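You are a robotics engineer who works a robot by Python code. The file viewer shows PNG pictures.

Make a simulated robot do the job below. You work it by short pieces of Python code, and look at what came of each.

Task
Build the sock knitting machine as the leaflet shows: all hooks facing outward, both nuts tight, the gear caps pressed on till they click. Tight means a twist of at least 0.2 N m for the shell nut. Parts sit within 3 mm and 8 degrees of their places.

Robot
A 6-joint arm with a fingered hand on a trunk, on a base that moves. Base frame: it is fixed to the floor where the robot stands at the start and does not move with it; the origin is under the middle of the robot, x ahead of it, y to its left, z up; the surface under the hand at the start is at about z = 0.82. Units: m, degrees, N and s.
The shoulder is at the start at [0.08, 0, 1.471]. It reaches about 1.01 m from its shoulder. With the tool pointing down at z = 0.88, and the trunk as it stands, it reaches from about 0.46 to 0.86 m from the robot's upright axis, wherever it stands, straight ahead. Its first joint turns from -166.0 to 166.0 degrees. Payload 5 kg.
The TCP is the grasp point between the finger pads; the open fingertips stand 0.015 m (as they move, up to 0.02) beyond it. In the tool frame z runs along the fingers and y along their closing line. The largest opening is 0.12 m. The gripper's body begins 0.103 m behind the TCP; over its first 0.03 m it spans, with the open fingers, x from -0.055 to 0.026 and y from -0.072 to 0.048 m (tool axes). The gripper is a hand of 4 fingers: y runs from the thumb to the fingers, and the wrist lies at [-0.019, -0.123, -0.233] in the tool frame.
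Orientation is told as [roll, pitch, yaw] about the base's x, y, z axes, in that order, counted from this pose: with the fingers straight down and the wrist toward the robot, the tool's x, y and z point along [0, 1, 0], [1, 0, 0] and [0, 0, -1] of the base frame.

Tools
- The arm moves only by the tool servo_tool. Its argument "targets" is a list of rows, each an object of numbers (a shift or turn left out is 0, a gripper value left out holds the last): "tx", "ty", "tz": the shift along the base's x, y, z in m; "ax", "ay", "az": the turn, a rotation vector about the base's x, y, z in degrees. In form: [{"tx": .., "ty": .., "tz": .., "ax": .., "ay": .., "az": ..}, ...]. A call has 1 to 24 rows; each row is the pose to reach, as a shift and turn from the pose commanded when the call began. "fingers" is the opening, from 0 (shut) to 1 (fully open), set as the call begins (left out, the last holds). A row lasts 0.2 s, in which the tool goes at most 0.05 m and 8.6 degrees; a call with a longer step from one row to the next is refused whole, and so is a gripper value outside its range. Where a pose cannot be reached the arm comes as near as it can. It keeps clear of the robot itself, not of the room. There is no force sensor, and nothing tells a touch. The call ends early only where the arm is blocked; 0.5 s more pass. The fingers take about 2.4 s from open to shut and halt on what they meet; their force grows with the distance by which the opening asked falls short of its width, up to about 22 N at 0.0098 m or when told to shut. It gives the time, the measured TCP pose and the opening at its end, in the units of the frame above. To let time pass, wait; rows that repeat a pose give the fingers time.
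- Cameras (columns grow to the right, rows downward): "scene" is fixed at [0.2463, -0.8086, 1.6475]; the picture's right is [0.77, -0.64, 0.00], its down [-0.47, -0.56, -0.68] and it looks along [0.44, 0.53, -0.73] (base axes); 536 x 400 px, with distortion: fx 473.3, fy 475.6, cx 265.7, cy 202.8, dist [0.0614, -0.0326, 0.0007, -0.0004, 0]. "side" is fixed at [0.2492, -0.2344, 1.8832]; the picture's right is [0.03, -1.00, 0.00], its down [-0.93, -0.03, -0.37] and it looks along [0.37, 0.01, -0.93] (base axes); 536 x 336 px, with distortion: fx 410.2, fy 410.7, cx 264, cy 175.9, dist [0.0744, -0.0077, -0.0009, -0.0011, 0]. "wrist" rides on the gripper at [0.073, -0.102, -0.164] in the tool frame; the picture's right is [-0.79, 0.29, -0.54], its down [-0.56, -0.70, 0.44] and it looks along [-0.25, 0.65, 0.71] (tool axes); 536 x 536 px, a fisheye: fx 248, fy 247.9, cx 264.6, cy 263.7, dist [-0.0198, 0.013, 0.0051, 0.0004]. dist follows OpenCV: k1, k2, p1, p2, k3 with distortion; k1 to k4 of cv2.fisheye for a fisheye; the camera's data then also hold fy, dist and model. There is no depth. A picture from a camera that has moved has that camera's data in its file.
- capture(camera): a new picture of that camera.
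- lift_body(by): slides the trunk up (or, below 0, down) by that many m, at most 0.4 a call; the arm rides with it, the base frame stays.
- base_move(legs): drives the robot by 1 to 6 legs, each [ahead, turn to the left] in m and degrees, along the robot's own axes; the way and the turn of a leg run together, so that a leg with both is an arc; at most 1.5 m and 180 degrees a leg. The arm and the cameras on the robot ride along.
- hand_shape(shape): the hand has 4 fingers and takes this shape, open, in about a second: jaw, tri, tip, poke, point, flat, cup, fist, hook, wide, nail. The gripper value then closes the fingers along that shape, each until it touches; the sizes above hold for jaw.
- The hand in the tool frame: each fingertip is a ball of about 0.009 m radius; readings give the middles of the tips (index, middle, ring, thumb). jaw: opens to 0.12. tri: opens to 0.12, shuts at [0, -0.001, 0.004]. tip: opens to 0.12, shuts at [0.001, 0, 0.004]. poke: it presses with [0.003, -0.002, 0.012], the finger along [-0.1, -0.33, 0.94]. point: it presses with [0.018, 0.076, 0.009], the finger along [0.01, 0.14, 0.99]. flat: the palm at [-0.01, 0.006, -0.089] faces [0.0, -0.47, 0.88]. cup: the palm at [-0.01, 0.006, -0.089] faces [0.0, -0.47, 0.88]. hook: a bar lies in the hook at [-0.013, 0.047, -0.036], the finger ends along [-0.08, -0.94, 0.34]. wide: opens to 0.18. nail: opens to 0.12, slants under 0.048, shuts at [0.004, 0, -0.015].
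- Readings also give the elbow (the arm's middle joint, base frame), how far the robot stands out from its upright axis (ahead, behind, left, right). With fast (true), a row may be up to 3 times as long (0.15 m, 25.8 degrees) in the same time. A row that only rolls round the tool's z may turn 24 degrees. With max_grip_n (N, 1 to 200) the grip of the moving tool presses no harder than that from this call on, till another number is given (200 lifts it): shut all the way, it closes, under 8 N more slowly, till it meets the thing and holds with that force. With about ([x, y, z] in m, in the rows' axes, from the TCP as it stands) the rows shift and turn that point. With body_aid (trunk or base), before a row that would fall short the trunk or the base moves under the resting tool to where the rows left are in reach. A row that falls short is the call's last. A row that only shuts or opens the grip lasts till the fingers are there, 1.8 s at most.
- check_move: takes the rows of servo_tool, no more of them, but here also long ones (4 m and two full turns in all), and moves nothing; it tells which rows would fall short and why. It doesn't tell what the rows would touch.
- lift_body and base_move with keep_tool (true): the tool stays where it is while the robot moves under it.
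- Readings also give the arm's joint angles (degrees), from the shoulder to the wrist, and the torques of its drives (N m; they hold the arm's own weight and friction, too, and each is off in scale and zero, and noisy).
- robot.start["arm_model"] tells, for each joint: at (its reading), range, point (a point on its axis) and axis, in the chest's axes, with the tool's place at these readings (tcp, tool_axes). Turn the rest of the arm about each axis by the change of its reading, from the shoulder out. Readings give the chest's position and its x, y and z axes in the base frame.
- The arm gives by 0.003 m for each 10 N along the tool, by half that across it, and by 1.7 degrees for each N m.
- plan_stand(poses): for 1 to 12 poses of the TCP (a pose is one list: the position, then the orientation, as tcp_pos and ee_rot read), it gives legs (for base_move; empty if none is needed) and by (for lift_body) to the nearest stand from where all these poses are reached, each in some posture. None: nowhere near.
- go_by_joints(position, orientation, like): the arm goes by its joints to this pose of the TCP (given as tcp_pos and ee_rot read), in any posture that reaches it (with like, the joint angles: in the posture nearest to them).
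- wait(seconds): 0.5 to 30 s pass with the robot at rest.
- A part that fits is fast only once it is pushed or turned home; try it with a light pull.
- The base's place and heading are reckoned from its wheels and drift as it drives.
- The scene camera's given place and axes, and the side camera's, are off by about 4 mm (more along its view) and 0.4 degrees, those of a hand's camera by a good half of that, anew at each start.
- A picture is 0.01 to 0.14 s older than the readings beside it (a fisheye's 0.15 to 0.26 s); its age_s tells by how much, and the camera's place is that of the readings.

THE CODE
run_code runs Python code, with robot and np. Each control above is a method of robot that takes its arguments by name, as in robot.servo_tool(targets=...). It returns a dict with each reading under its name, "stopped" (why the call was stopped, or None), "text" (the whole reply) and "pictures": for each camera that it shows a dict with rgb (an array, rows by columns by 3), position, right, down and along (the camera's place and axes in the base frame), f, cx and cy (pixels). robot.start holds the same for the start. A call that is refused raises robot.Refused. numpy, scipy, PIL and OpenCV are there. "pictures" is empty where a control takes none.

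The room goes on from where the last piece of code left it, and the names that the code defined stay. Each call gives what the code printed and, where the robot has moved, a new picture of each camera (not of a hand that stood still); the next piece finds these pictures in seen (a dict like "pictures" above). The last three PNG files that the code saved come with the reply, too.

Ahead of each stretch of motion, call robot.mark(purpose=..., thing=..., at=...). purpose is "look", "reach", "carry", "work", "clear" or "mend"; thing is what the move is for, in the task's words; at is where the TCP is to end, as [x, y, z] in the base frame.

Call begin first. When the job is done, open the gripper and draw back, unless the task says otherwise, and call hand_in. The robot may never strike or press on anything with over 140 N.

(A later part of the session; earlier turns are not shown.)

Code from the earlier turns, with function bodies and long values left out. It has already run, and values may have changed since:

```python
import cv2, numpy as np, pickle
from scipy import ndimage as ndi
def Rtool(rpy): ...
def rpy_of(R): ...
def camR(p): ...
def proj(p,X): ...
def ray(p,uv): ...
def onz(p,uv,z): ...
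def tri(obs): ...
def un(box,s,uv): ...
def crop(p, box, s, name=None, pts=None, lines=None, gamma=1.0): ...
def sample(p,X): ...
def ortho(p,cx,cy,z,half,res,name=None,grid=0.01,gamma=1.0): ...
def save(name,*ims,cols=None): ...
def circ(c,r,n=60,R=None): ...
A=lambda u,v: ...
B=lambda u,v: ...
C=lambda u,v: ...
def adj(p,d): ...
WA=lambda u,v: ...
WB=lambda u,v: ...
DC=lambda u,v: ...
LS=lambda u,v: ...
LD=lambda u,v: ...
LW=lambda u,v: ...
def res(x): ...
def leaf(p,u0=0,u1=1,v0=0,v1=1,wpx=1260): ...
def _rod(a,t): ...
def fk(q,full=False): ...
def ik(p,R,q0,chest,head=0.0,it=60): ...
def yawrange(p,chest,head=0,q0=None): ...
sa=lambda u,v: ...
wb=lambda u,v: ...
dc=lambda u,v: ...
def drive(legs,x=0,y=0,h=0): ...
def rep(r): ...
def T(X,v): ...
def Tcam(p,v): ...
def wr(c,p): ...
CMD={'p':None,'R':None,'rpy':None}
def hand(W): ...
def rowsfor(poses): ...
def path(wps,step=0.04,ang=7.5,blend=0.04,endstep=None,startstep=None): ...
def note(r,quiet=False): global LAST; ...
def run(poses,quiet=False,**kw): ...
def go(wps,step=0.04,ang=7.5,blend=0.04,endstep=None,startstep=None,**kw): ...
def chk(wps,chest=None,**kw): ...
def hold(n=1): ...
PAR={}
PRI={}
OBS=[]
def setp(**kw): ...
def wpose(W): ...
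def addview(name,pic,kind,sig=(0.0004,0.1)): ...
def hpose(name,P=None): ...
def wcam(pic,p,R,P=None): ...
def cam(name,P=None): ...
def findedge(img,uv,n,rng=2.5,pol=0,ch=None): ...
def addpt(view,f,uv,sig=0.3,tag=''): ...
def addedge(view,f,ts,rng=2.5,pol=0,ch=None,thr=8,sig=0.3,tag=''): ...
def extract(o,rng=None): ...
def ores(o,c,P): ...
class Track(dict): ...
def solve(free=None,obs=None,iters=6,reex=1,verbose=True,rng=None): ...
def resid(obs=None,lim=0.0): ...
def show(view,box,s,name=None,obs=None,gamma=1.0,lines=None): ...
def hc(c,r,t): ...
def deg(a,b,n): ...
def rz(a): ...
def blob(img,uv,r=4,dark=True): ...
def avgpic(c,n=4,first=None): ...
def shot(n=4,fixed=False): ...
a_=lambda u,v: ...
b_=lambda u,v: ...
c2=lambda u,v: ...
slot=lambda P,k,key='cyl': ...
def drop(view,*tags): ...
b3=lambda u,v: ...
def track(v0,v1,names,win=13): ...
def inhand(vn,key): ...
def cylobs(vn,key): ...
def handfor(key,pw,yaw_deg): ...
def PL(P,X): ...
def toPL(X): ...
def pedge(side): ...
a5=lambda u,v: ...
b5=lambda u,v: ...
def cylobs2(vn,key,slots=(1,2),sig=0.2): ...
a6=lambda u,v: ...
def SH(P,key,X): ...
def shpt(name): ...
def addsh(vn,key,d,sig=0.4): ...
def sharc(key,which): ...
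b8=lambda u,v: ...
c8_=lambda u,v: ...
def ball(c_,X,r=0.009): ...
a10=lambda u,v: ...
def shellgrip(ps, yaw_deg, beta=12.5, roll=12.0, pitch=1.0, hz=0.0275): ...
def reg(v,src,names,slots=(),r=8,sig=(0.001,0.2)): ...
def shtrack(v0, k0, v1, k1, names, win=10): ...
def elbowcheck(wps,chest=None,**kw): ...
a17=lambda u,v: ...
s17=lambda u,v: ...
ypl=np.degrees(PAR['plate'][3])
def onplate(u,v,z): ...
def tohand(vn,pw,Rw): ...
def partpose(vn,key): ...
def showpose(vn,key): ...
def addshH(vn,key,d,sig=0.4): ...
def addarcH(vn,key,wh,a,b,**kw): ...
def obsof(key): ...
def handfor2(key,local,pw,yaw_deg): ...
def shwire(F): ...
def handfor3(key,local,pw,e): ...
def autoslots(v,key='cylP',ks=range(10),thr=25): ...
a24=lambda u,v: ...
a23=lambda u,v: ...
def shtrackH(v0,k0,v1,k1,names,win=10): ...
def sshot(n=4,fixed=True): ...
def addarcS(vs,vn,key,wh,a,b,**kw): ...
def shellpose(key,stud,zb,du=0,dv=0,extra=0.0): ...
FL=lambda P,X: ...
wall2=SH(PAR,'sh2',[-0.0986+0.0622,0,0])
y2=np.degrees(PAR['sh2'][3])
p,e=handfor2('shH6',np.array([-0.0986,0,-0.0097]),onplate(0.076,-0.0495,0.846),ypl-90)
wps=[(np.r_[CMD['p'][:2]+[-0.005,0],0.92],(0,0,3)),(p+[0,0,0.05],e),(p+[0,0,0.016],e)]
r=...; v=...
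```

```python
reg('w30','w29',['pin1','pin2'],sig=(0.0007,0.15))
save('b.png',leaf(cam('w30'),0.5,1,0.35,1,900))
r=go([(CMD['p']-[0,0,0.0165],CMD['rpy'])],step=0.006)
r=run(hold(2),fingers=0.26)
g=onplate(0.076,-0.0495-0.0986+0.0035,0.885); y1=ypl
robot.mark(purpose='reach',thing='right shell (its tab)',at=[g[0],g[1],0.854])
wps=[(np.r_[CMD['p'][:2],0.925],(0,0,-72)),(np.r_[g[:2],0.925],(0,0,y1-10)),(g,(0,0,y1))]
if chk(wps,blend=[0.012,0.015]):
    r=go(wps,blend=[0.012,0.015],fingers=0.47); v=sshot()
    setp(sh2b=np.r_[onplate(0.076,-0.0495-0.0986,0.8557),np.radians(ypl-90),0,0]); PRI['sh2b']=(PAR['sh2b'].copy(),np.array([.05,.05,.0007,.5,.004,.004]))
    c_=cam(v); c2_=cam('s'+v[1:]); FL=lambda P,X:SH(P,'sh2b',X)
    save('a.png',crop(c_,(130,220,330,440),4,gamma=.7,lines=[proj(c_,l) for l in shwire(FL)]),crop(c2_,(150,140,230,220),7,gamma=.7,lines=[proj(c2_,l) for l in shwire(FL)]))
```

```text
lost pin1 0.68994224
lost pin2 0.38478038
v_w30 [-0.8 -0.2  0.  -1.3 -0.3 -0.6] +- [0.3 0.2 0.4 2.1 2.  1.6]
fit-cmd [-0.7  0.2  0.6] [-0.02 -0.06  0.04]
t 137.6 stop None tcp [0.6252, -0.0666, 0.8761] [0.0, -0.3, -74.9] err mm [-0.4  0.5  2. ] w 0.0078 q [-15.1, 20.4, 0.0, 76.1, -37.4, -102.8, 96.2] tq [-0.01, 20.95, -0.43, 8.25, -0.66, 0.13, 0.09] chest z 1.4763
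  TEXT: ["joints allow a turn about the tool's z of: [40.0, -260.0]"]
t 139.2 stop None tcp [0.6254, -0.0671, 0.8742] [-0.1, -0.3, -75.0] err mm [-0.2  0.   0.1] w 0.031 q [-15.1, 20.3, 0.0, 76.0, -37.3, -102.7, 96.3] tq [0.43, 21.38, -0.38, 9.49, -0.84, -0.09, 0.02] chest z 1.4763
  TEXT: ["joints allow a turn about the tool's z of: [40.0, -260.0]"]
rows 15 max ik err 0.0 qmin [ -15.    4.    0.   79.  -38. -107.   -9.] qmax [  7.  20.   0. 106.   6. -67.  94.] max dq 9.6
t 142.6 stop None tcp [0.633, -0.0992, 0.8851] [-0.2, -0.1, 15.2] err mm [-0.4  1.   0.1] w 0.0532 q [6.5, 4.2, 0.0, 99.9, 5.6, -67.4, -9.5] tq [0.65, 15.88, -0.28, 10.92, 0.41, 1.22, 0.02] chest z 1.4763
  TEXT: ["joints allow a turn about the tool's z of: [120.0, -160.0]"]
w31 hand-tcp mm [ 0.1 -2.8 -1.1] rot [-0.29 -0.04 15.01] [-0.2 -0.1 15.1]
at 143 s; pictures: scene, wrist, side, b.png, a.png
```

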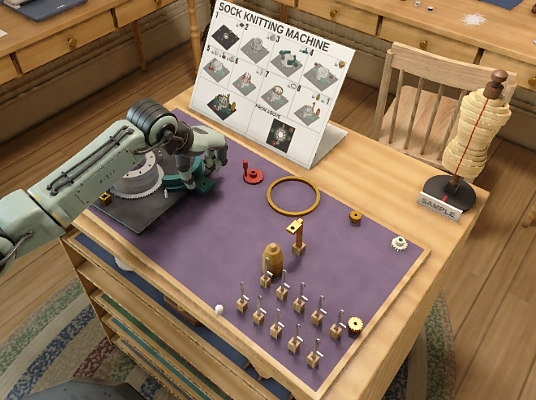

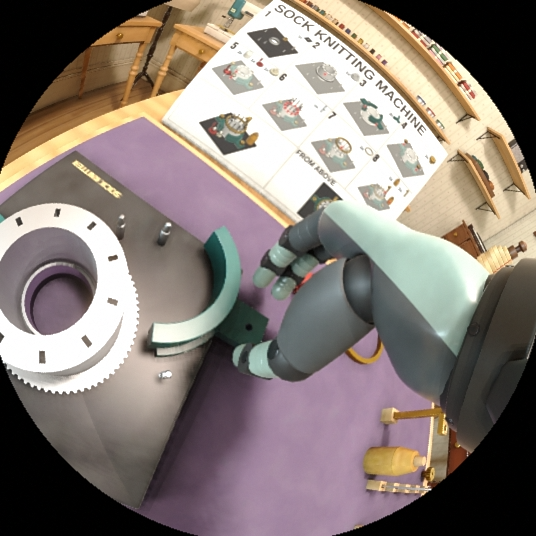

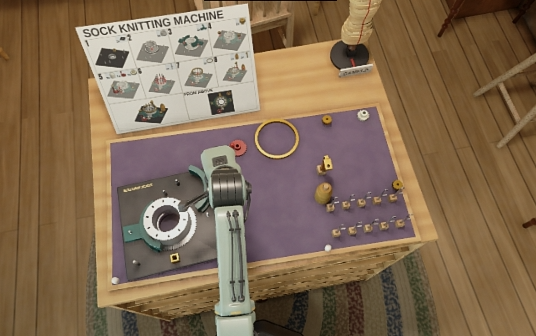

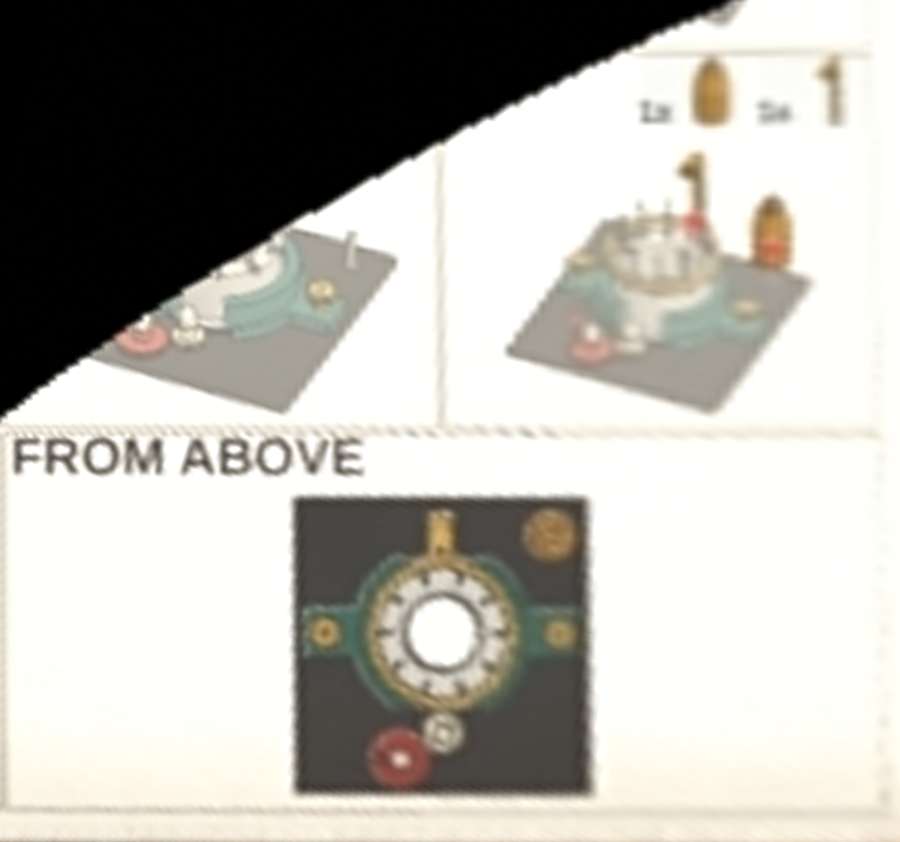

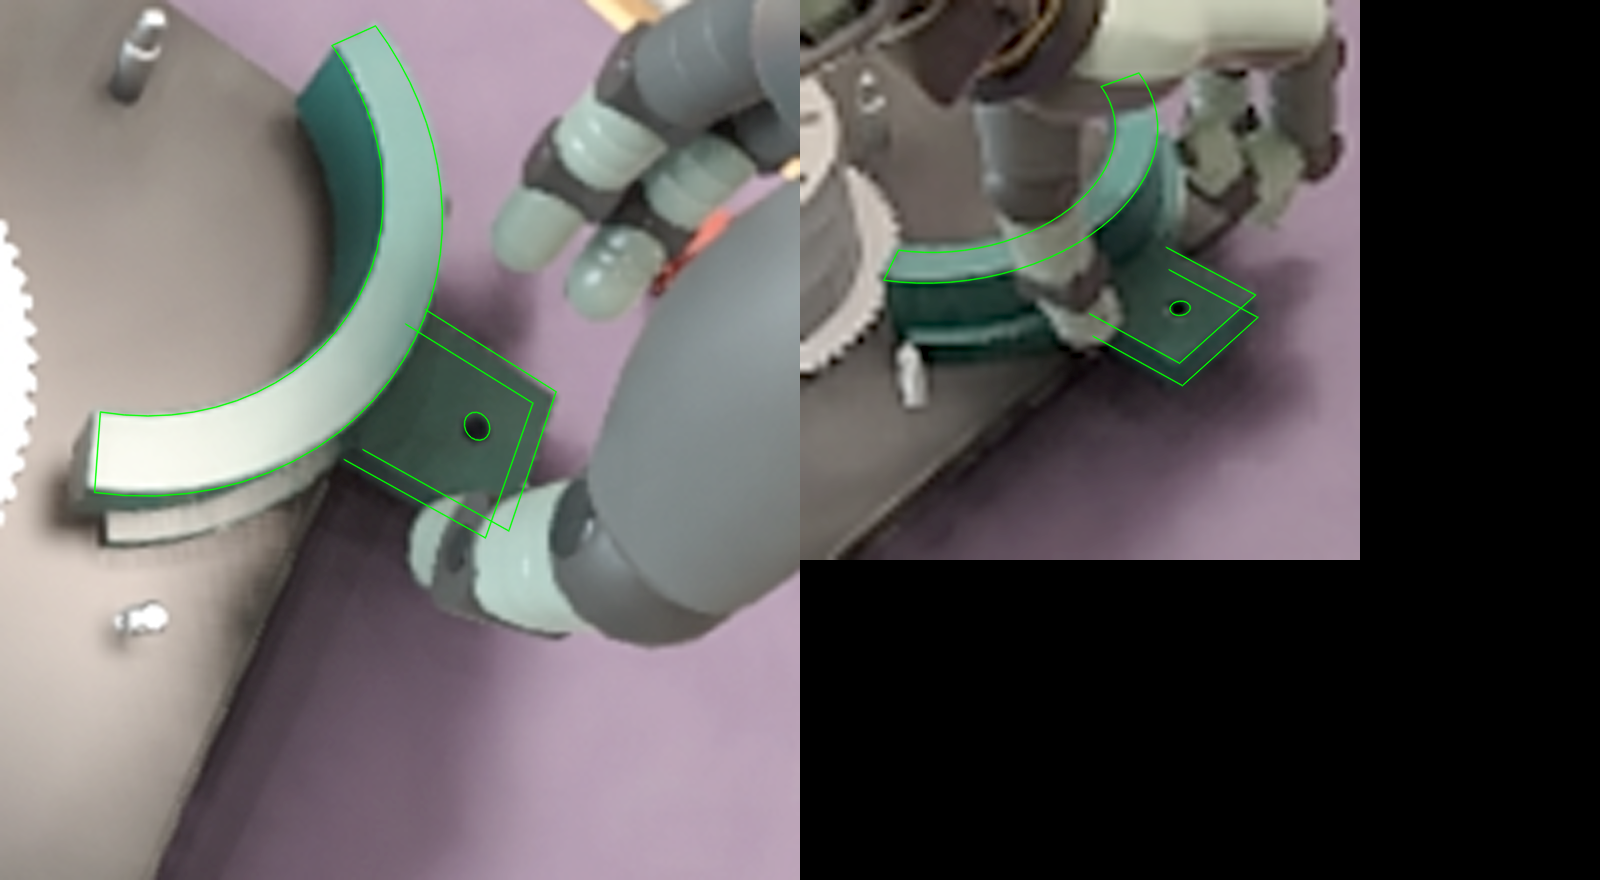

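```python
ims=[leaf(cam('w30'),0.63,0.85,0.70,0.99,600),leaf(cam('w6'),0.63,0.85,0.70,0.99,600),leaf(cam('w7'),0.63,0.85,0.70,0.99,600),leaf(cam('w5'),0.63,0.85,0.70,0.99,600)]
save('a.png',*ims,cols=2)
for im in ims:
    g_=im.astype(float).mean(2); m=ndi.binary_fill_holes(ndi.binary_closing(g_<0.6*np.percentile(g_,90),iterations=8))
    lab,n=ndi.label(m); m=lab==lab[g_.shape[0]//2,g_.shape[1]//2]
    ys,xs=np.nonzero(m); w=np.sqrt(m.sum()); c=np.array([xs.mean(),ys.mean()-0.0115/0.25*w]); out=[]
    for r_ in (0.04,0.045,0.05,0.055):
        t=np.linspace(0,2*np.pi,360,endpoint=False)
        v_=ndi.map_coordinates(g_,[c[1]-r_/0.25*w*np.sin(t),c[0]+r_/0.25*w*np.cos(t)],order=1); F_=(v_*np.exp(-10j*t)).mean()
        out.append((r_,round(abs(F_),1),round((np.degrees(-np.angle(-F_))/10+9)%36-9,1)))
    print(out)
```

```text
[(0.04, np.float64(6.9), np.float64(0.1)), (0.045, np.float64(19.7), np.float64(-0.1)), (0.05, np.float64(18.1), np.float64(-0.1)), (0.055, np.float64(5.6), np.float64(2.4))]
[(0.04, np.float64(5.4), np.float64(-0.5)), (0.045, np.float64(7.4), np.float64(-0.8)), (0.05, np.float64(6.5), np.float64(-1.4)), (0.055, np.float64(2.8), np.float64(-1.7))]
[(0.04, np.float64(5.9), np.float64(0.9)), (0.045, np.float64(9.7), np.float64(0.6)), (0.05, np.float64(9.7), np.float64(0.1)), (0.055, np.float64(5.7), np.float64(-0.9))]
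[(0.04, np.float64(4.5), np.float64(0.5)), (0.045, np.float64(8.1), np.float64(0.6)), (0.05, np.float64(9.2), np.float64(0.5)), (0.055, np.float64(5.8), np.float64(0.8))]
at 143 s; pictures: a.png
```

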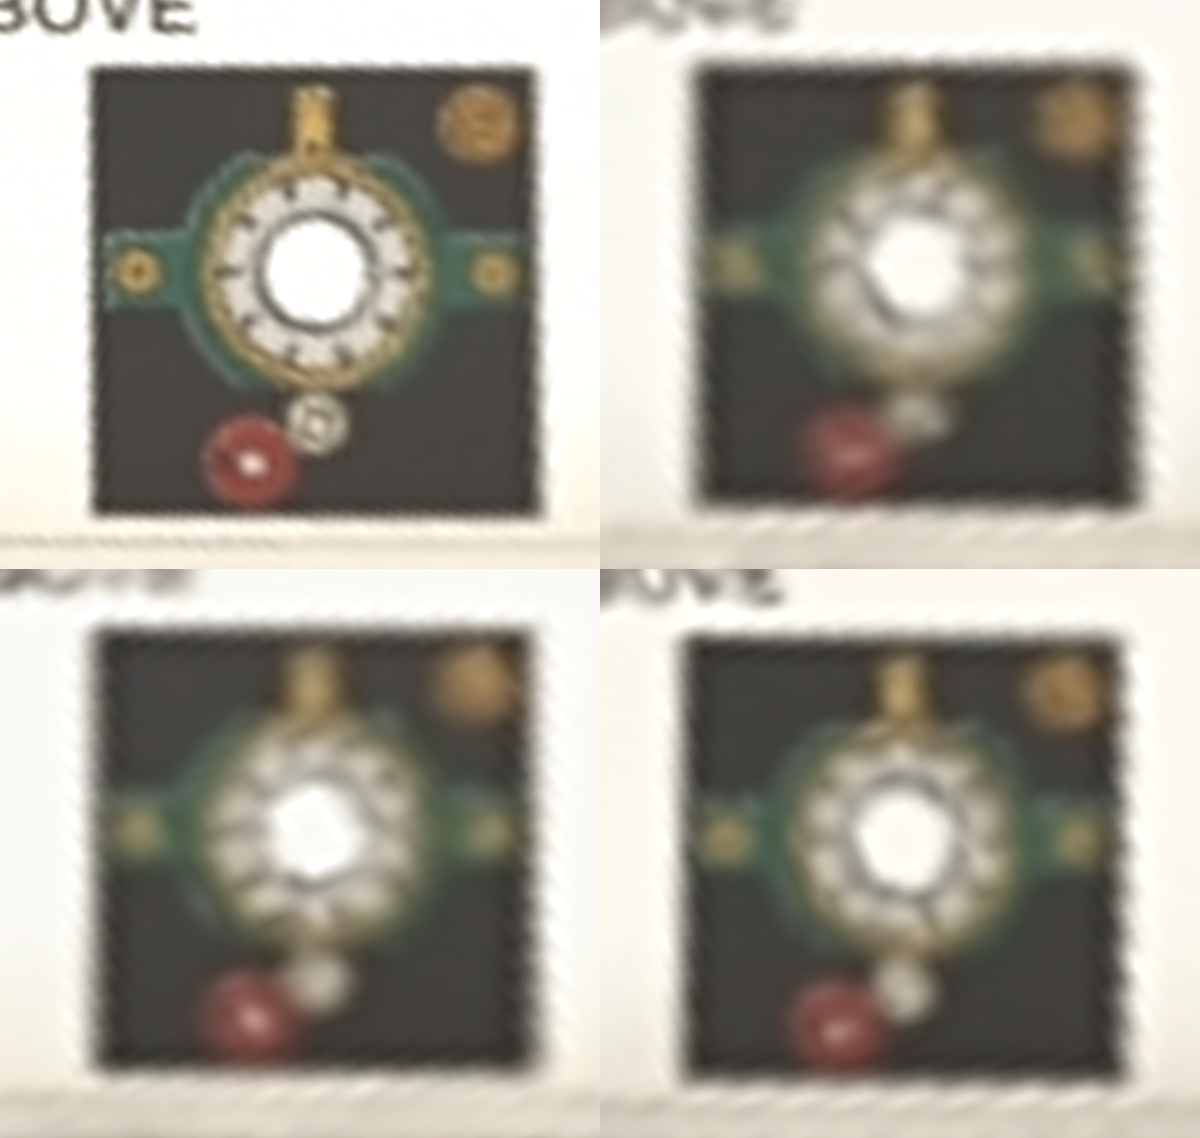

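```python
v='w31'; print(autoslots(v)); reg(v,'w5',['pin1','pin2'],sig=(0.001,0.15)); c_=cam(v)
a31=lambda u,v:un((130,220),4,(u,v))
addpt(v,'studR',a31(152,617),0.3)
addsh(v,'sh2b',dict(hole=blob(c_['rgb'],a31(476,427),5.5),oL=a31(377,27),iL=a31(333,45),oR=a31(91,487),iR=a31(96,413)))
for wh in (1,2): addedge(v,sharc('sh2b',wh),deg(-60,60,30),rng=2,thr=4,tag='sh2barc%d'%wh)
addedge(v,lambda P,t:hc(P['cylP'],P['cyld'][1],t),deg(-170,30,40),tag='bore',rng=2); addedge(v,lambda P,t:hc(P['cylP'],P['cyld'][0],t),deg(-170,30,40),tag='out',rng=2)
addedge('w30',lambda P,t:hc(P['cylP'],P['cyld'][1],t),deg(0,350,40),tag='bore',rng=2)
setp(studRb=[0.8458]); addpt(v,lambda P:np.r_[P['studR'][:2],0.8458],a31(127,622),0.6,'studRbase')
solve(verbose=('mount','sh2b','cylP','stud','shd','v_w3'),reex=1); resid([o for o in OBS if o['view']==v],0.3)
print(toPL(PAR['studR']),toPL(PAR['studL']),toPL(PAR['sh2b'][:3]))
g=SH(PAR,'sh2b',[-0.0035,0,0]); y1=np.degrees(PAR['sh2b'][3])+90
ph,Rh=hpose(v); off=ph-CMD['p']; print(off,g,y1)
r=go([(np.r_[g[:2],0.87]-off,(0,0,y1)),(np.r_[g[:2],0.8540]-off,(0,0,y1))],step=0.01,endstep=0.003,blend=0.003)
r=run(hold(5),fingers=0.0); print(r['fingertips'])
robot.mark(purpose='carry',thing='right shell',at=[0.547,-0.073,0.86])
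r=go([(CMD['p']+[0,0,0.033],(6,0,y1))],step=0.012); print(r['fingertips'])
v=sshot(); c_=cam(v); c2_=cam('s'+v[1:])
save('a.png',crop(c_,(130,200,330,420),4,gamma=.7),crop(c2_,(150,130,230,210),7,gamma=.7))
```

```text
7
v_w31 [-0.  -0.3  0.2  0.3 -0.8  0.2] +- [0.2 0.2 0.4 2.1 2.  1.3]
fit-cmd [-0.5  0.1  0.5] [-0.24 -0.11 -0.1 ]
cylP [ 522.1   19.2  904.5 -365.7] +- [0.3 0.3 0.5 1.5]
mount [ 1.2  0.1 -0.5  2.  -0.7 -1.8] +- [0.3 0.4 0.6 1.2 1.2 1.2]
sh2b [  633.9  -104.1   855.7 -1319.      2.5     0.5] +- [0.5 0.4 0.5 3.  3.6 3.6]
shd [  98.6   55.3   69.6   23.3 1146.7] +- [0.3 0.2 0.2 0.2 3.3]
studL [496.8 114.9 868.5] +- [0.3 0.3 0.5]
studR [547.9 -75.8 868.7] +- [0.4 0.4 1.1]
v_w3 [ 0.3  0.3 -0.2 -0.9  1.6 -0. ] +- [0.6 0.6 0.7 2.1 2.  1.9]
v_w30 [-0.7 -0.3  0.  -1.5  0.4 -0.5] +- [0.5 0.4 0.4 2.1 2.  1.7]
v_w31 [ 0.2 -0.2  0.2  0.   0.2  0.3] +- [0.3 0.3 0.4 2.  2.1 1.5]
  w31 sh2biL 2 rms 0.33 med 0.29 [0.5 0.1]
  w31 sh2biR 2 rms 0.85 med -0.44 [ 0.3 -1.2]
  w31 sh2barc1 30 rms 0.34 med -0.13 
  w31 sh2barc2 30 rms 0.40 med 0.05 
  w31 studRbase 2 rms 0.41 med 0.33 [0.6 0.1]
[-0.0002 -0.0987  0.0275] [0.0001 0.0987 0.0273] [ 0.0754 -0.1484  0.0146]
[-0.0003  0.0002  0.0005] [ 0.633  -0.1007  0.8557] 14.429335044176142
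t 144.3 stop None tcp [0.6331, -0.1005, 0.8529] [-0.1, -0.2, 14.6] err mm [-0.2  0.4 -0.6] w 0.0532 q [6.5, 3.7, 0.0, 95.3, 5.5, -62.2, -9.3] tq [-0.05, 15.69, -0.14, 11.61, 0.3, 1.23, 0.1] chest z 1.4763
  TEXT: ["joints allow a turn about the tool's z of: [170.0, -140.0]"]
t 146.6 stop None tcp [0.6329, -0.1003, 0.8527] [-0.1, -0.3, 14.6] err mm [-0.4  0.6 -0.8] w 0.0343 q [6.5, 3.6, 0.0, 95.3, 5.6, -62.1, -9.4] tq [0.4, 15.94, -0.32, 11.41, 0.27, 1.19, 0.08] chest z 1.4763
  TEXT: ["joints allow a turn about the tool's z of: [170.0, -140.0]"]
[[0.0112, 0.0274, 0.0056], [-0.0122, 0.0276, 0.0046], [-0.0322, -0.0056, -0.0767], [-0.0003, -0.0257, 0.0025]]
t 147.9 stop None tcp [0.6329, -0.102, 0.886] [5.8, -0.1, 14.2] err mm [-0.4 -1.1 -0.5] w 0.0343 q [9.7, 4.4, 0.0, 99.3, 12.2, -68.3, -10.2] tq [0.64, 17.5, -0.26, 12.0, 0.76, 1.28, 0.13] chest z 1.4763
  TEXT: ["joints allow a turn about the tool's z of: [120.0, -160.0]"]
[[0.0112, 0.0274, 0.0056], [-0.0122, 0.0276, 0.0046], [-0.0337, -0.0052, -0.0764], [-0.0003, -0.0257, 0.0025]]
w32 hand-tcp mm [-1.8 -0.2 -0.6] rot [ 5.74  0.1  14.22] [ 5.8 -0.1 14.2]
at 148 s; pictures: scene, wrist, side, a.png
```

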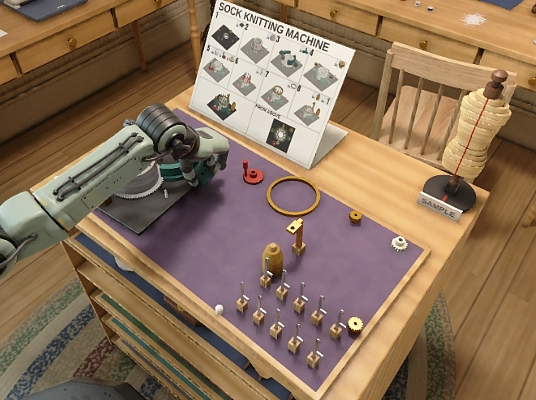

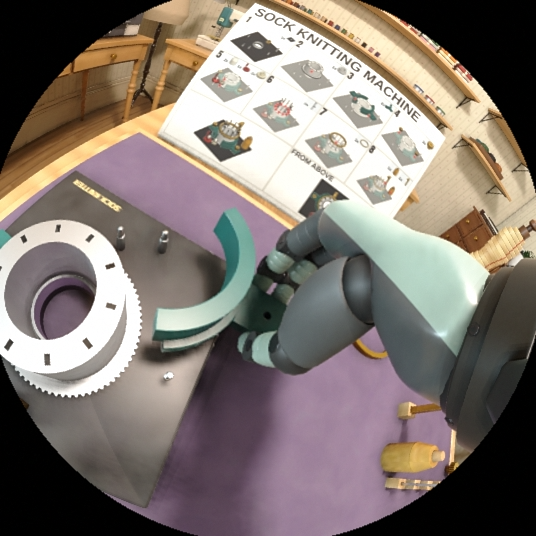

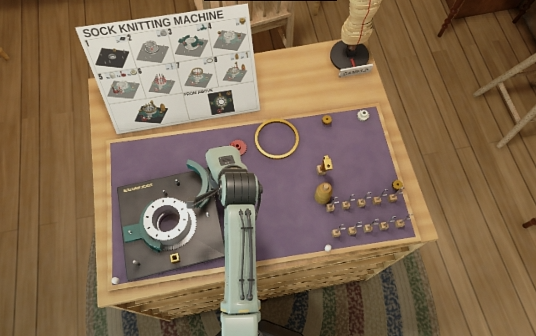

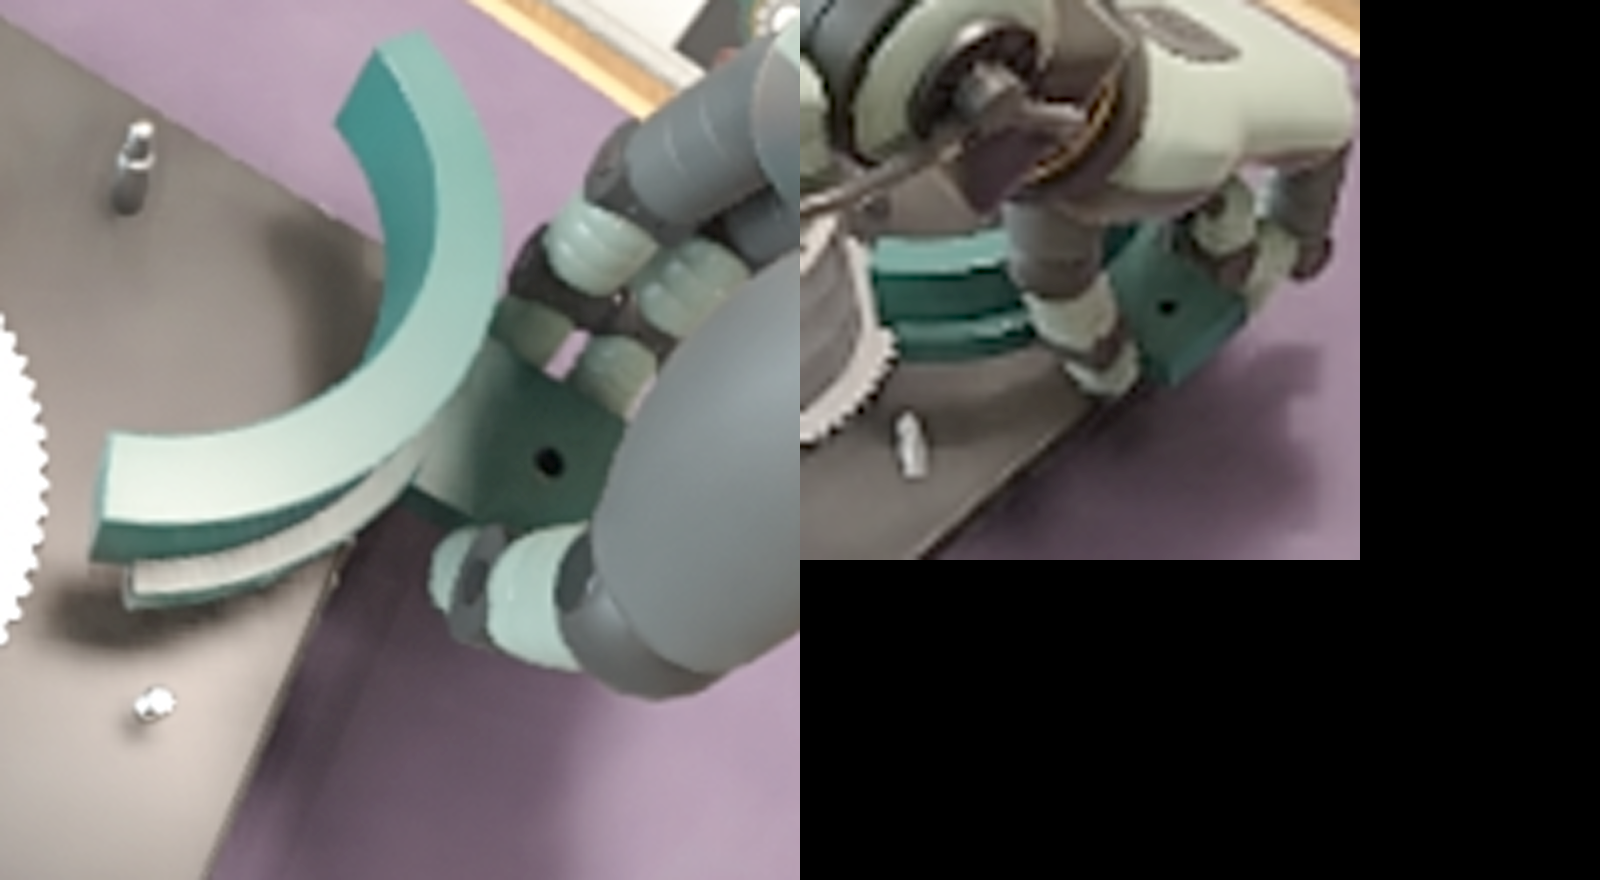

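```python
v='w32'; print(autoslots(v)); reg(v,'w31',['pin1','pin2','studR'],sig=(0.001,0.15)); c_=cam(v)
a32=lambda u,v:un((130,200),4,(u,v))
setp(shH7=tohand(v,np.r_[PAR['sh2b'][:2],0.888],rz(PAR['sh2b'][3])))
addshH(v,'shH7',dict(hole=blob(c_['rgb'],a32(549,462),5.5),oL=a32(421,28),iL=a32(376,47),oR=a32(102,520),iR=a32(108,433)),0.4)
solve(['shH7'],verbose=False)
for wh in (1,2): addarcH(v,'shH7',wh,-60,60)
F=inhand(v,'shH7'); c2_=cam('s32'); addpt('s32',lambda P:F(P,np.zeros(3)),blob(c2_['rgb'],un((150,130),7,(1168-800,307)),2.5),0.3,'shH7hole')
solve(['shH7']); resid(obsof('shH7')); showpose(v,'shH7')
ph,Rh=hpose(v); off=ph-CMD['p']; print(off)
W2_=shellpose('shH7','studR',0.879,0.0,0.042,0.6); W3_=shellpose('shH7','studR',0.8725,0,0.0008,0.8)
wps=[(a-off,b) for a,b in (W2_,W3_)]; print(wps)
if chk(wps,blend=0.014,step=0.022):
    r=go(wps,blend=0.014,step=0.022,endstep=0.004); v=sshot(); print(autoslots(v)); c_=cam(v); F=inhand(v,'shH7'); c2_=cam('s'+v[1:])
    save('a.png',crop(c_,(130,200,330,420),4,gamma=.7,lines=[proj(c_,l) for l in shwire(F)]),crop(c2_,(120,140,200,220),7,gamma=.7,lines=[proj(c2_,l) for l in shwire(F)]))
```

```text
7
v_w32 [-0.8  0.7  0.6 -0.5  0.6  0.5] +- [0.1 0.2 0.3 2.  2.  1.2]
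fit-cmd [-1.3 -0.4 -0.2] [-0.25  0.04 -0.19]
shH7 [  -2.9    0.8   -2.6 -135.3    8.8 3152.1] +- [ 0.2  0.4  0.5 10.5  8.6  2.3]
  w32 shH7hole 2 rms 0.21 med 0.10 [ 0.3 -0.1]
  w32 shH7oL 2 rms 0.41 med 0.37 [0.2 0.5]
  w32 shH7iL 2 rms 0.30 med 0.03 [-0.3  0.3]
  w32 shH7oR 2 rms 0.14 med -0.05 [-0.2  0.1]
  w32 shH7iR 2 rms 0.61 med -0.03 [ 0.6 -0.6]
  w32 shH7arc1 20 rms 0.29 med -0.21 
  w32 shH7arc2 19 rms 0.42 med 0.06 
  s32 shH7hole 2 rms 0.26 med 0.24 [0.3 0.1]
shH7 world [ 0.6336 -0.1042  0.8886] yaw -76.55 up [-0.0006 -0.0151  0.9999]
[-0.0013 -0.0004 -0.0002]
[(array([ 0.5586, -0.1132,  0.8866]), array([ 5.5184,  0.2783, 15.9746])), (array([ 0.5478, -0.0735,  0.8801]), array([ 5.7184,  0.2755, 15.9756]))]
rows 8 max ik err 0.0 qmin [  5.  -7.   0. 100.  10. -70. -13.] qmax [ 11.   3.   0. 110.  13. -68.  -7.] max dq 2.8
t 150.5 stop None tcp [0.5478, -0.0735, 0.8802] [5.7, 0.1, 16.0] err mm [ 0.  -0.   0.1] w 0.0343 q [4.7, -6.8, 0.0, 110.5, 10.1, -67.7, -6.8] tq [-0.61, 11.36, -0.18, 12.45, 0.65, 1.3, 0.19] chest z 1.4753
  TEXT: ["joints allow a turn about the tool's z of: [100.0, -110.0]"]
w33 hand-tcp mm [-0.2 -2.   0.8] rot [ 5.63  0.26 16.15] [ 5.8  0.1 16. ]
10
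at 151 s; pictures: scene, wrist, side, a.png
```

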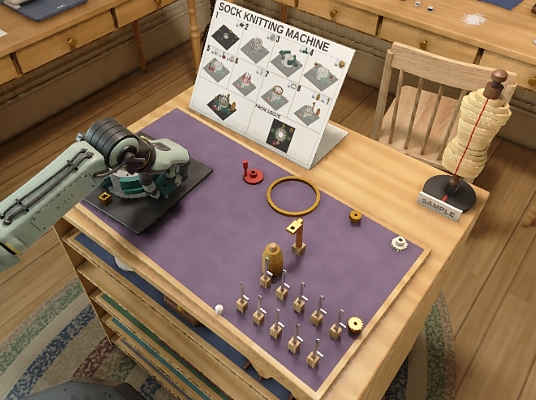

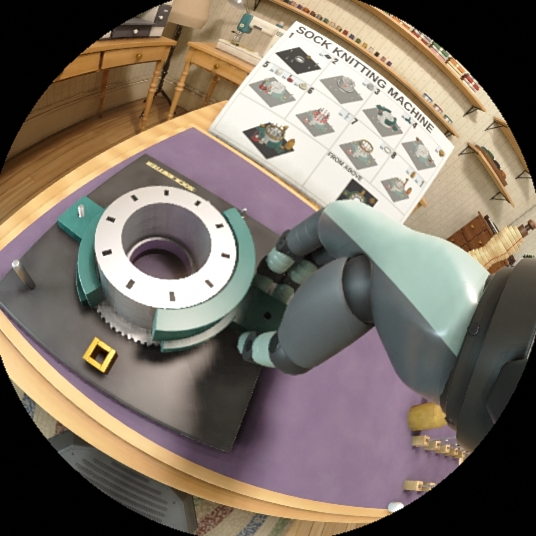

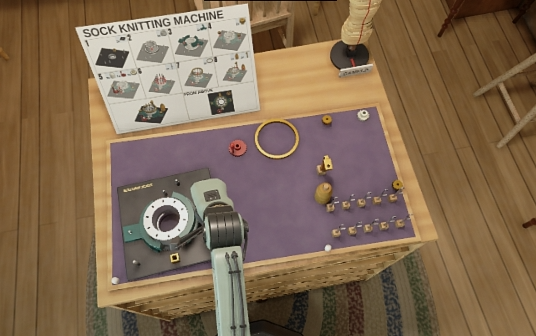

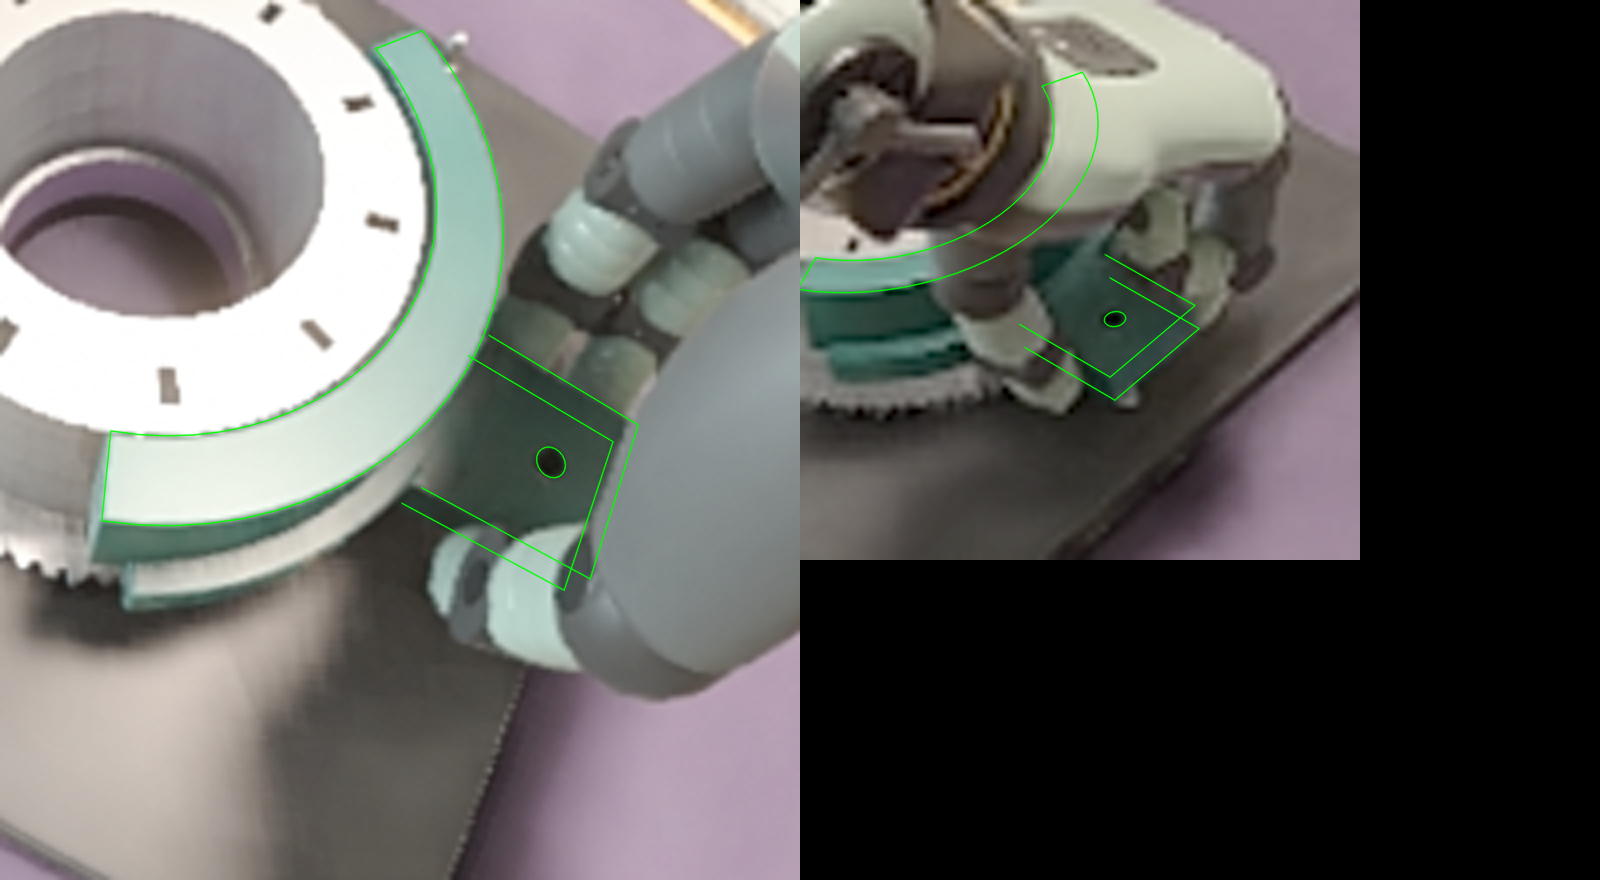

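```python
v='w33'; reg(v,'w22',['sock'],sig=(0.001,0.15)); c_=cam(v)
addedge(v,lambda P,t:hc(P['cylP'],P['cyld'][1],t),deg(0,350,40),tag='bore',rng=2); solve(['v_'+v])
setp(shH8=PAR['shH7']); PRI['shH8']=(PAR['shH7'].copy(),np.array([.001,.001,.0007,.03,.03,.03])); F=inhand(v,'shH8')
addshH(v,'shH8',dict(hole=blob(c_['rgb'],a32(551,462),5.5)),0.2); addarcH(v,'shH8',2,-60,60); addarcH(v,'shH8',1,10,60)
c2_=cam('s33'); addpt('s33',lambda P:F(P,np.zeros(3)),blob(c2_['rgb'],un((120,140),7,(1114-800,319)),2.5),0.3,'shH8hole')
solve(['shH8']); resid(obsof('shH8')); showpose(v,'shH8')
d=F(PAR,np.array([0,0,-0.0097]))-PAR['studR']; print('hole bottom - stud',d*1e3)
if np.linalg.norm(d[:2])<0.003:
    p0=CMD['p']-np.r_[d[:2],0]; e=CMD['rpy']
    r=go([(p0-[0,0,0.001],e),(p0-[0,0,0.012],e)],step=0.004,blend=0.001,endstep=0.003); v=sshot()
    c_=cam(v); F=inhand(v,'shH8'); c2_=cam('s'+v[1:])
    save('a.png',crop(c_,(130,200,330,420),4,gamma=.7,lines=[proj(c_,l) for l in shwire(F)]),crop(c2_,(120,140,200,220),7,gamma=.7))
```

```text
lost sock 0.6745269
v_w33 [-0.7  0.3 -0.2 -0.2 -0.  -0.1] +- [0.2 0.1 0.3 2.2 2.2 1.4]
fit-cmd [-0.9  0.3  0.4] [-0.01 -0.1   0.1 ]
v_w33 [-0.8  0.2 -0.1  0.1 -0.5 -0.1] +- [0.2 0.1 0.3 2.1 2.2 1.4]
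shH8 [  -3.     1.    -2.3 -141.    -5.1 3152.1] +- [ 0.2  0.3  0.4  9.1 10.1  2.9]
  w25 shH4side 1 rms 0.27 med 0.27 
  s32 shH7hole 2 rms 27.98 med -12.95 [-37.8  11.9]
  w33 shH8hole 2 rms 0.07 med 0.01 [ 0.1 -0.1]
  w33 shH8arc2 20 rms 0.26 med -0.01 
  w33 shH8arc1 19 rms 0.25 med -0.03 
  s33 shH8hole 2 rms 0.17 med 0.17 [0.1 0.2]
shH8 world [ 0.5486 -0.0761  0.8826] yaw -74.70 up [ 0.0091 -0.0081  0.9999]
hole bottom - stud [ 0.6149 -0.3041  4.198 ]
t 152.0 stop None tcp [0.5468, -0.0734, 0.8687] [5.8, 0.1, 16.0] err mm [-0.4 -0.2  0.6] w 0.0343 q [4.6, -7.0, 0.0, 108.8, 10.2, -65.8, -7.2] tq [0.15, 10.95, -0.34, 12.67, 0.58, 1.42, 0.14] chest z 1.4753
  TEXT: ["joints allow a turn about the tool's z of: [100.0, -110.0]"]
w34 hand-tcp mm [-0.1 -0.7 -0.4] rot [ 5.68  0.08 16.11] [ 5.8  0.1 16. ]
at 153 s; pictures: scene, wrist, side, a.png
```

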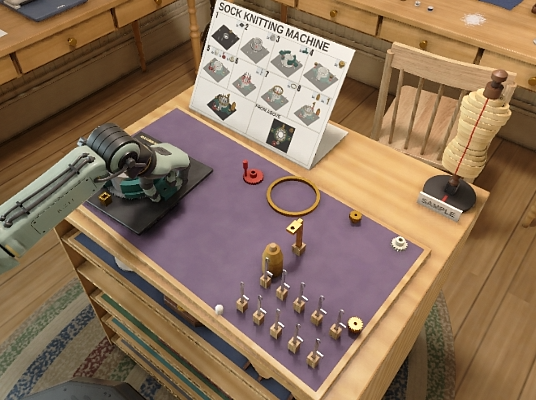

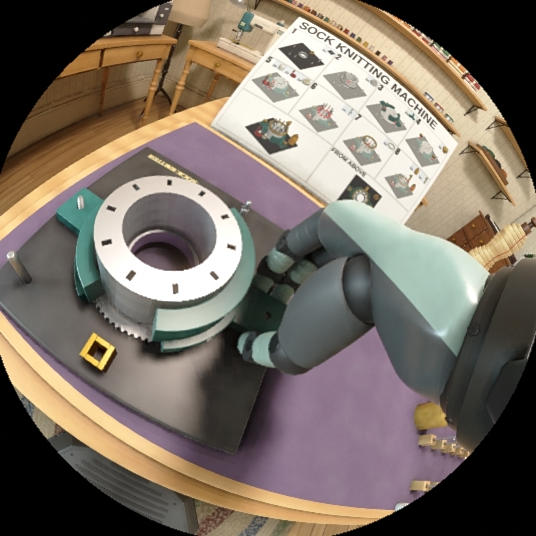

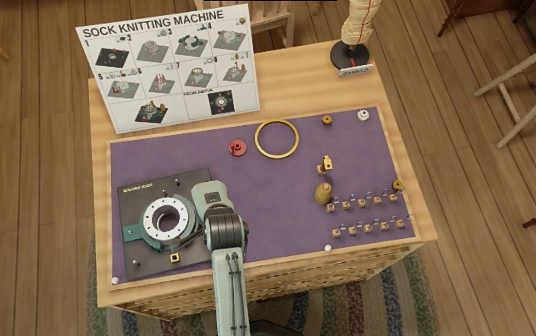

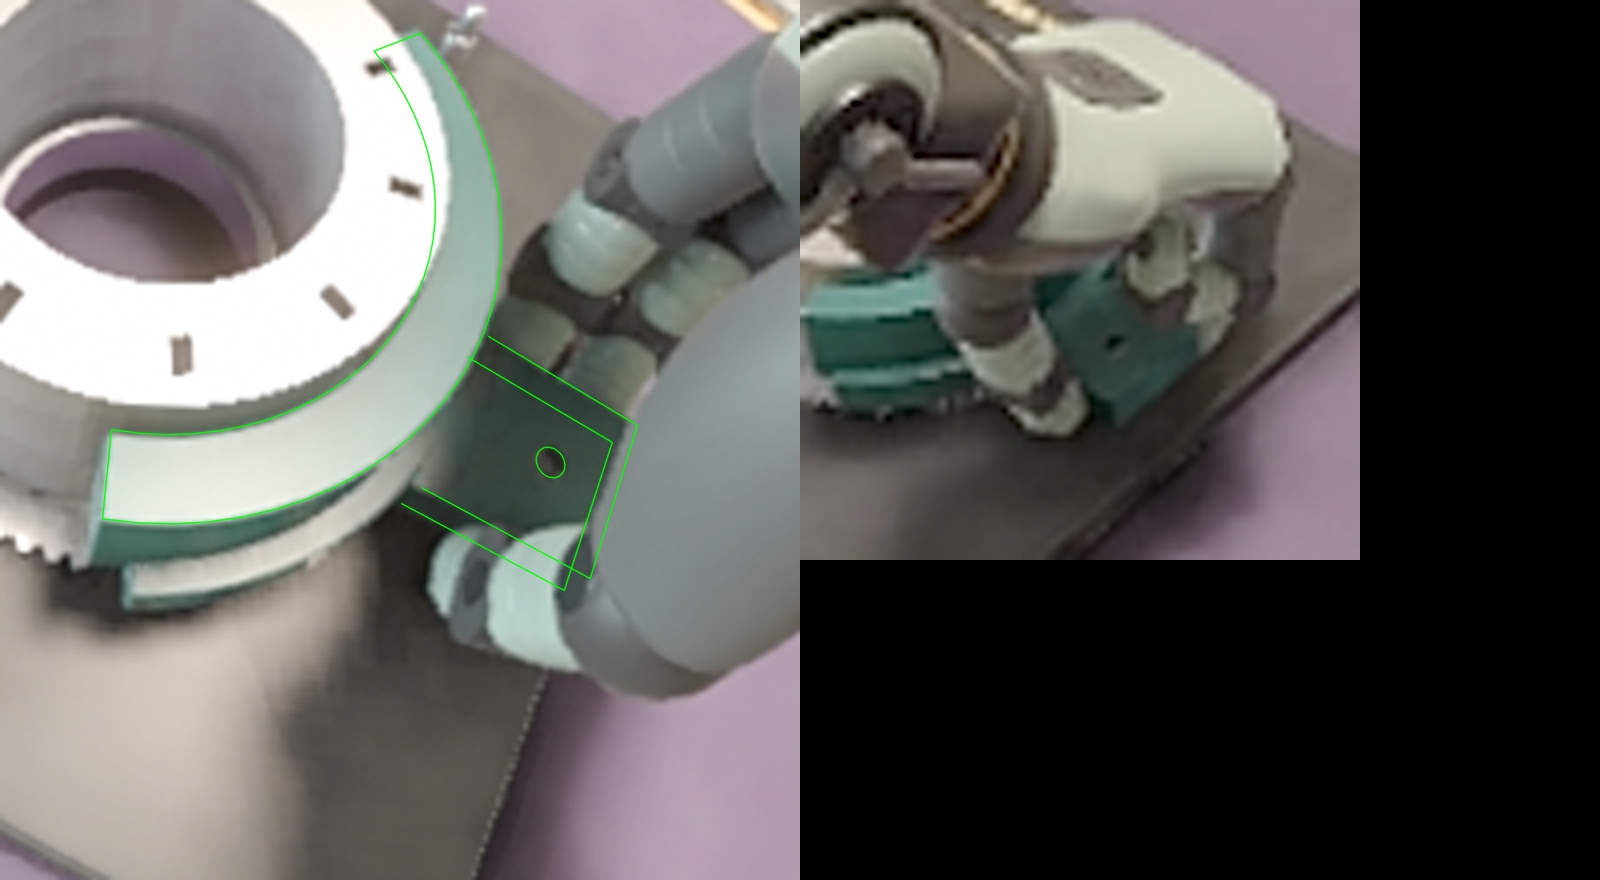

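```python
OBS[:]=[o for o in OBS if not o['tag'].startswith('shH')]
r=go([(CMD['p']-[0,0,0.0075],CMD['rpy']+[-1.5,0,0])],step=0.004)
robot.mark(purpose='clear',thing='right shell',at=[0.548,-0.074,0.93])
r=run(hold(2),fingers=0.42)
cc=PAR['cylP'][:3].copy()
def wallpose(az,z): return (np.r_[cc[:2]+0.0435*np.array([np.cos(np.radians(az)),np.sin(np.radians(az))]),z],(0,0,az))
robot.mark(purpose='mend',thing='cylinder (slots toward the studs)',at=list(wallpose(6,0.900)[0]))
wps=[(np.r_[CMD['p'][:2]+[0.001,-0.003],0.94],(0,0,14)),wallpose(6,0.94),wallpose(6,0.900)]
if chk(wps,blend=0.015):
    r=go(wps,blend=0.015,step=0.025,endstep=0.005,fingers=0.34); v=sshot(); print(autoslots(v))
    setp(shR=np.r_[PAR['studR'][:2],0.8557,np.radians(-74.8),0,0]); c_=cam(v); c2_=cam('s'+v[1:]); FL=lambda P,X:SH(P,'shR',X)
    save('a.png',crop(c_,(130,240,350,460),4,gamma=.7),crop(c2_,(110,140,200,220),7,gamma=.7,lines=[proj(c2_,l) for l in shwire(FL)]))
```

```text
t 153.7 stop None tcp [0.5464, -0.0725, 0.8605] [4.2, 0.1, 16.0] err mm [-0.8  0.7 -0.1] w 0.0343 q [3.6, -7.2, 0.0, 107.9, 8.4, -64.3, -6.6] tq [0.53, 11.77, -0.21, 12.47, 0.53, 1.36, 0.14] chest z 1.4753
  TEXT: ["joints allow a turn about the tool's z of: [110.0, -110.0]"]
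t 155.4 stop None tcp [0.5457, -0.0728, 0.8615] [4.5, -0.1, 16.0] err mm [-1.5  0.4  0.9] w 0.0522 q [3.7, -7.2, 0.0, 107.9, 8.6, -64.3, -6.6] tq [0.11, 9.05, -0.14, 10.37, 0.3, 1.03, 0.04] chest z 1.4756
  TEXT: ["joints allow a turn about the tool's z of: [110.0, -110.0]"]
rows 8 max ik err 0.0 qmin [-17.  -7.   0. 107. -14. -79.  -5.] qmax [  3.   2.   0. 119.   7. -67.  23.] max dq 8.5
t 157.9 stop None tcp [0.5641, 0.025, 0.9005] [0.1, 0.1, 6.0] err mm [-1.3  1.3  0.5] w 0.0419 q [-16.6, 0.6, 0.0, 106.7, -14.2, -73.2, 23.1] tq [0.56, 13.65, -0.42, 11.51, -0.16, 1.17, 0.07] chest z 1.4756
  TEXT: ["joints allow a turn about the tool's z of: [80.0, -130.0]"]
w35 hand-tcp mm [-0.2 -1.6 -1. ] rot [0.09 0.13 6.22] [0.1 0.1 6. ]
7
at 158 s; pictures: scene, wrist, side, a.png
```

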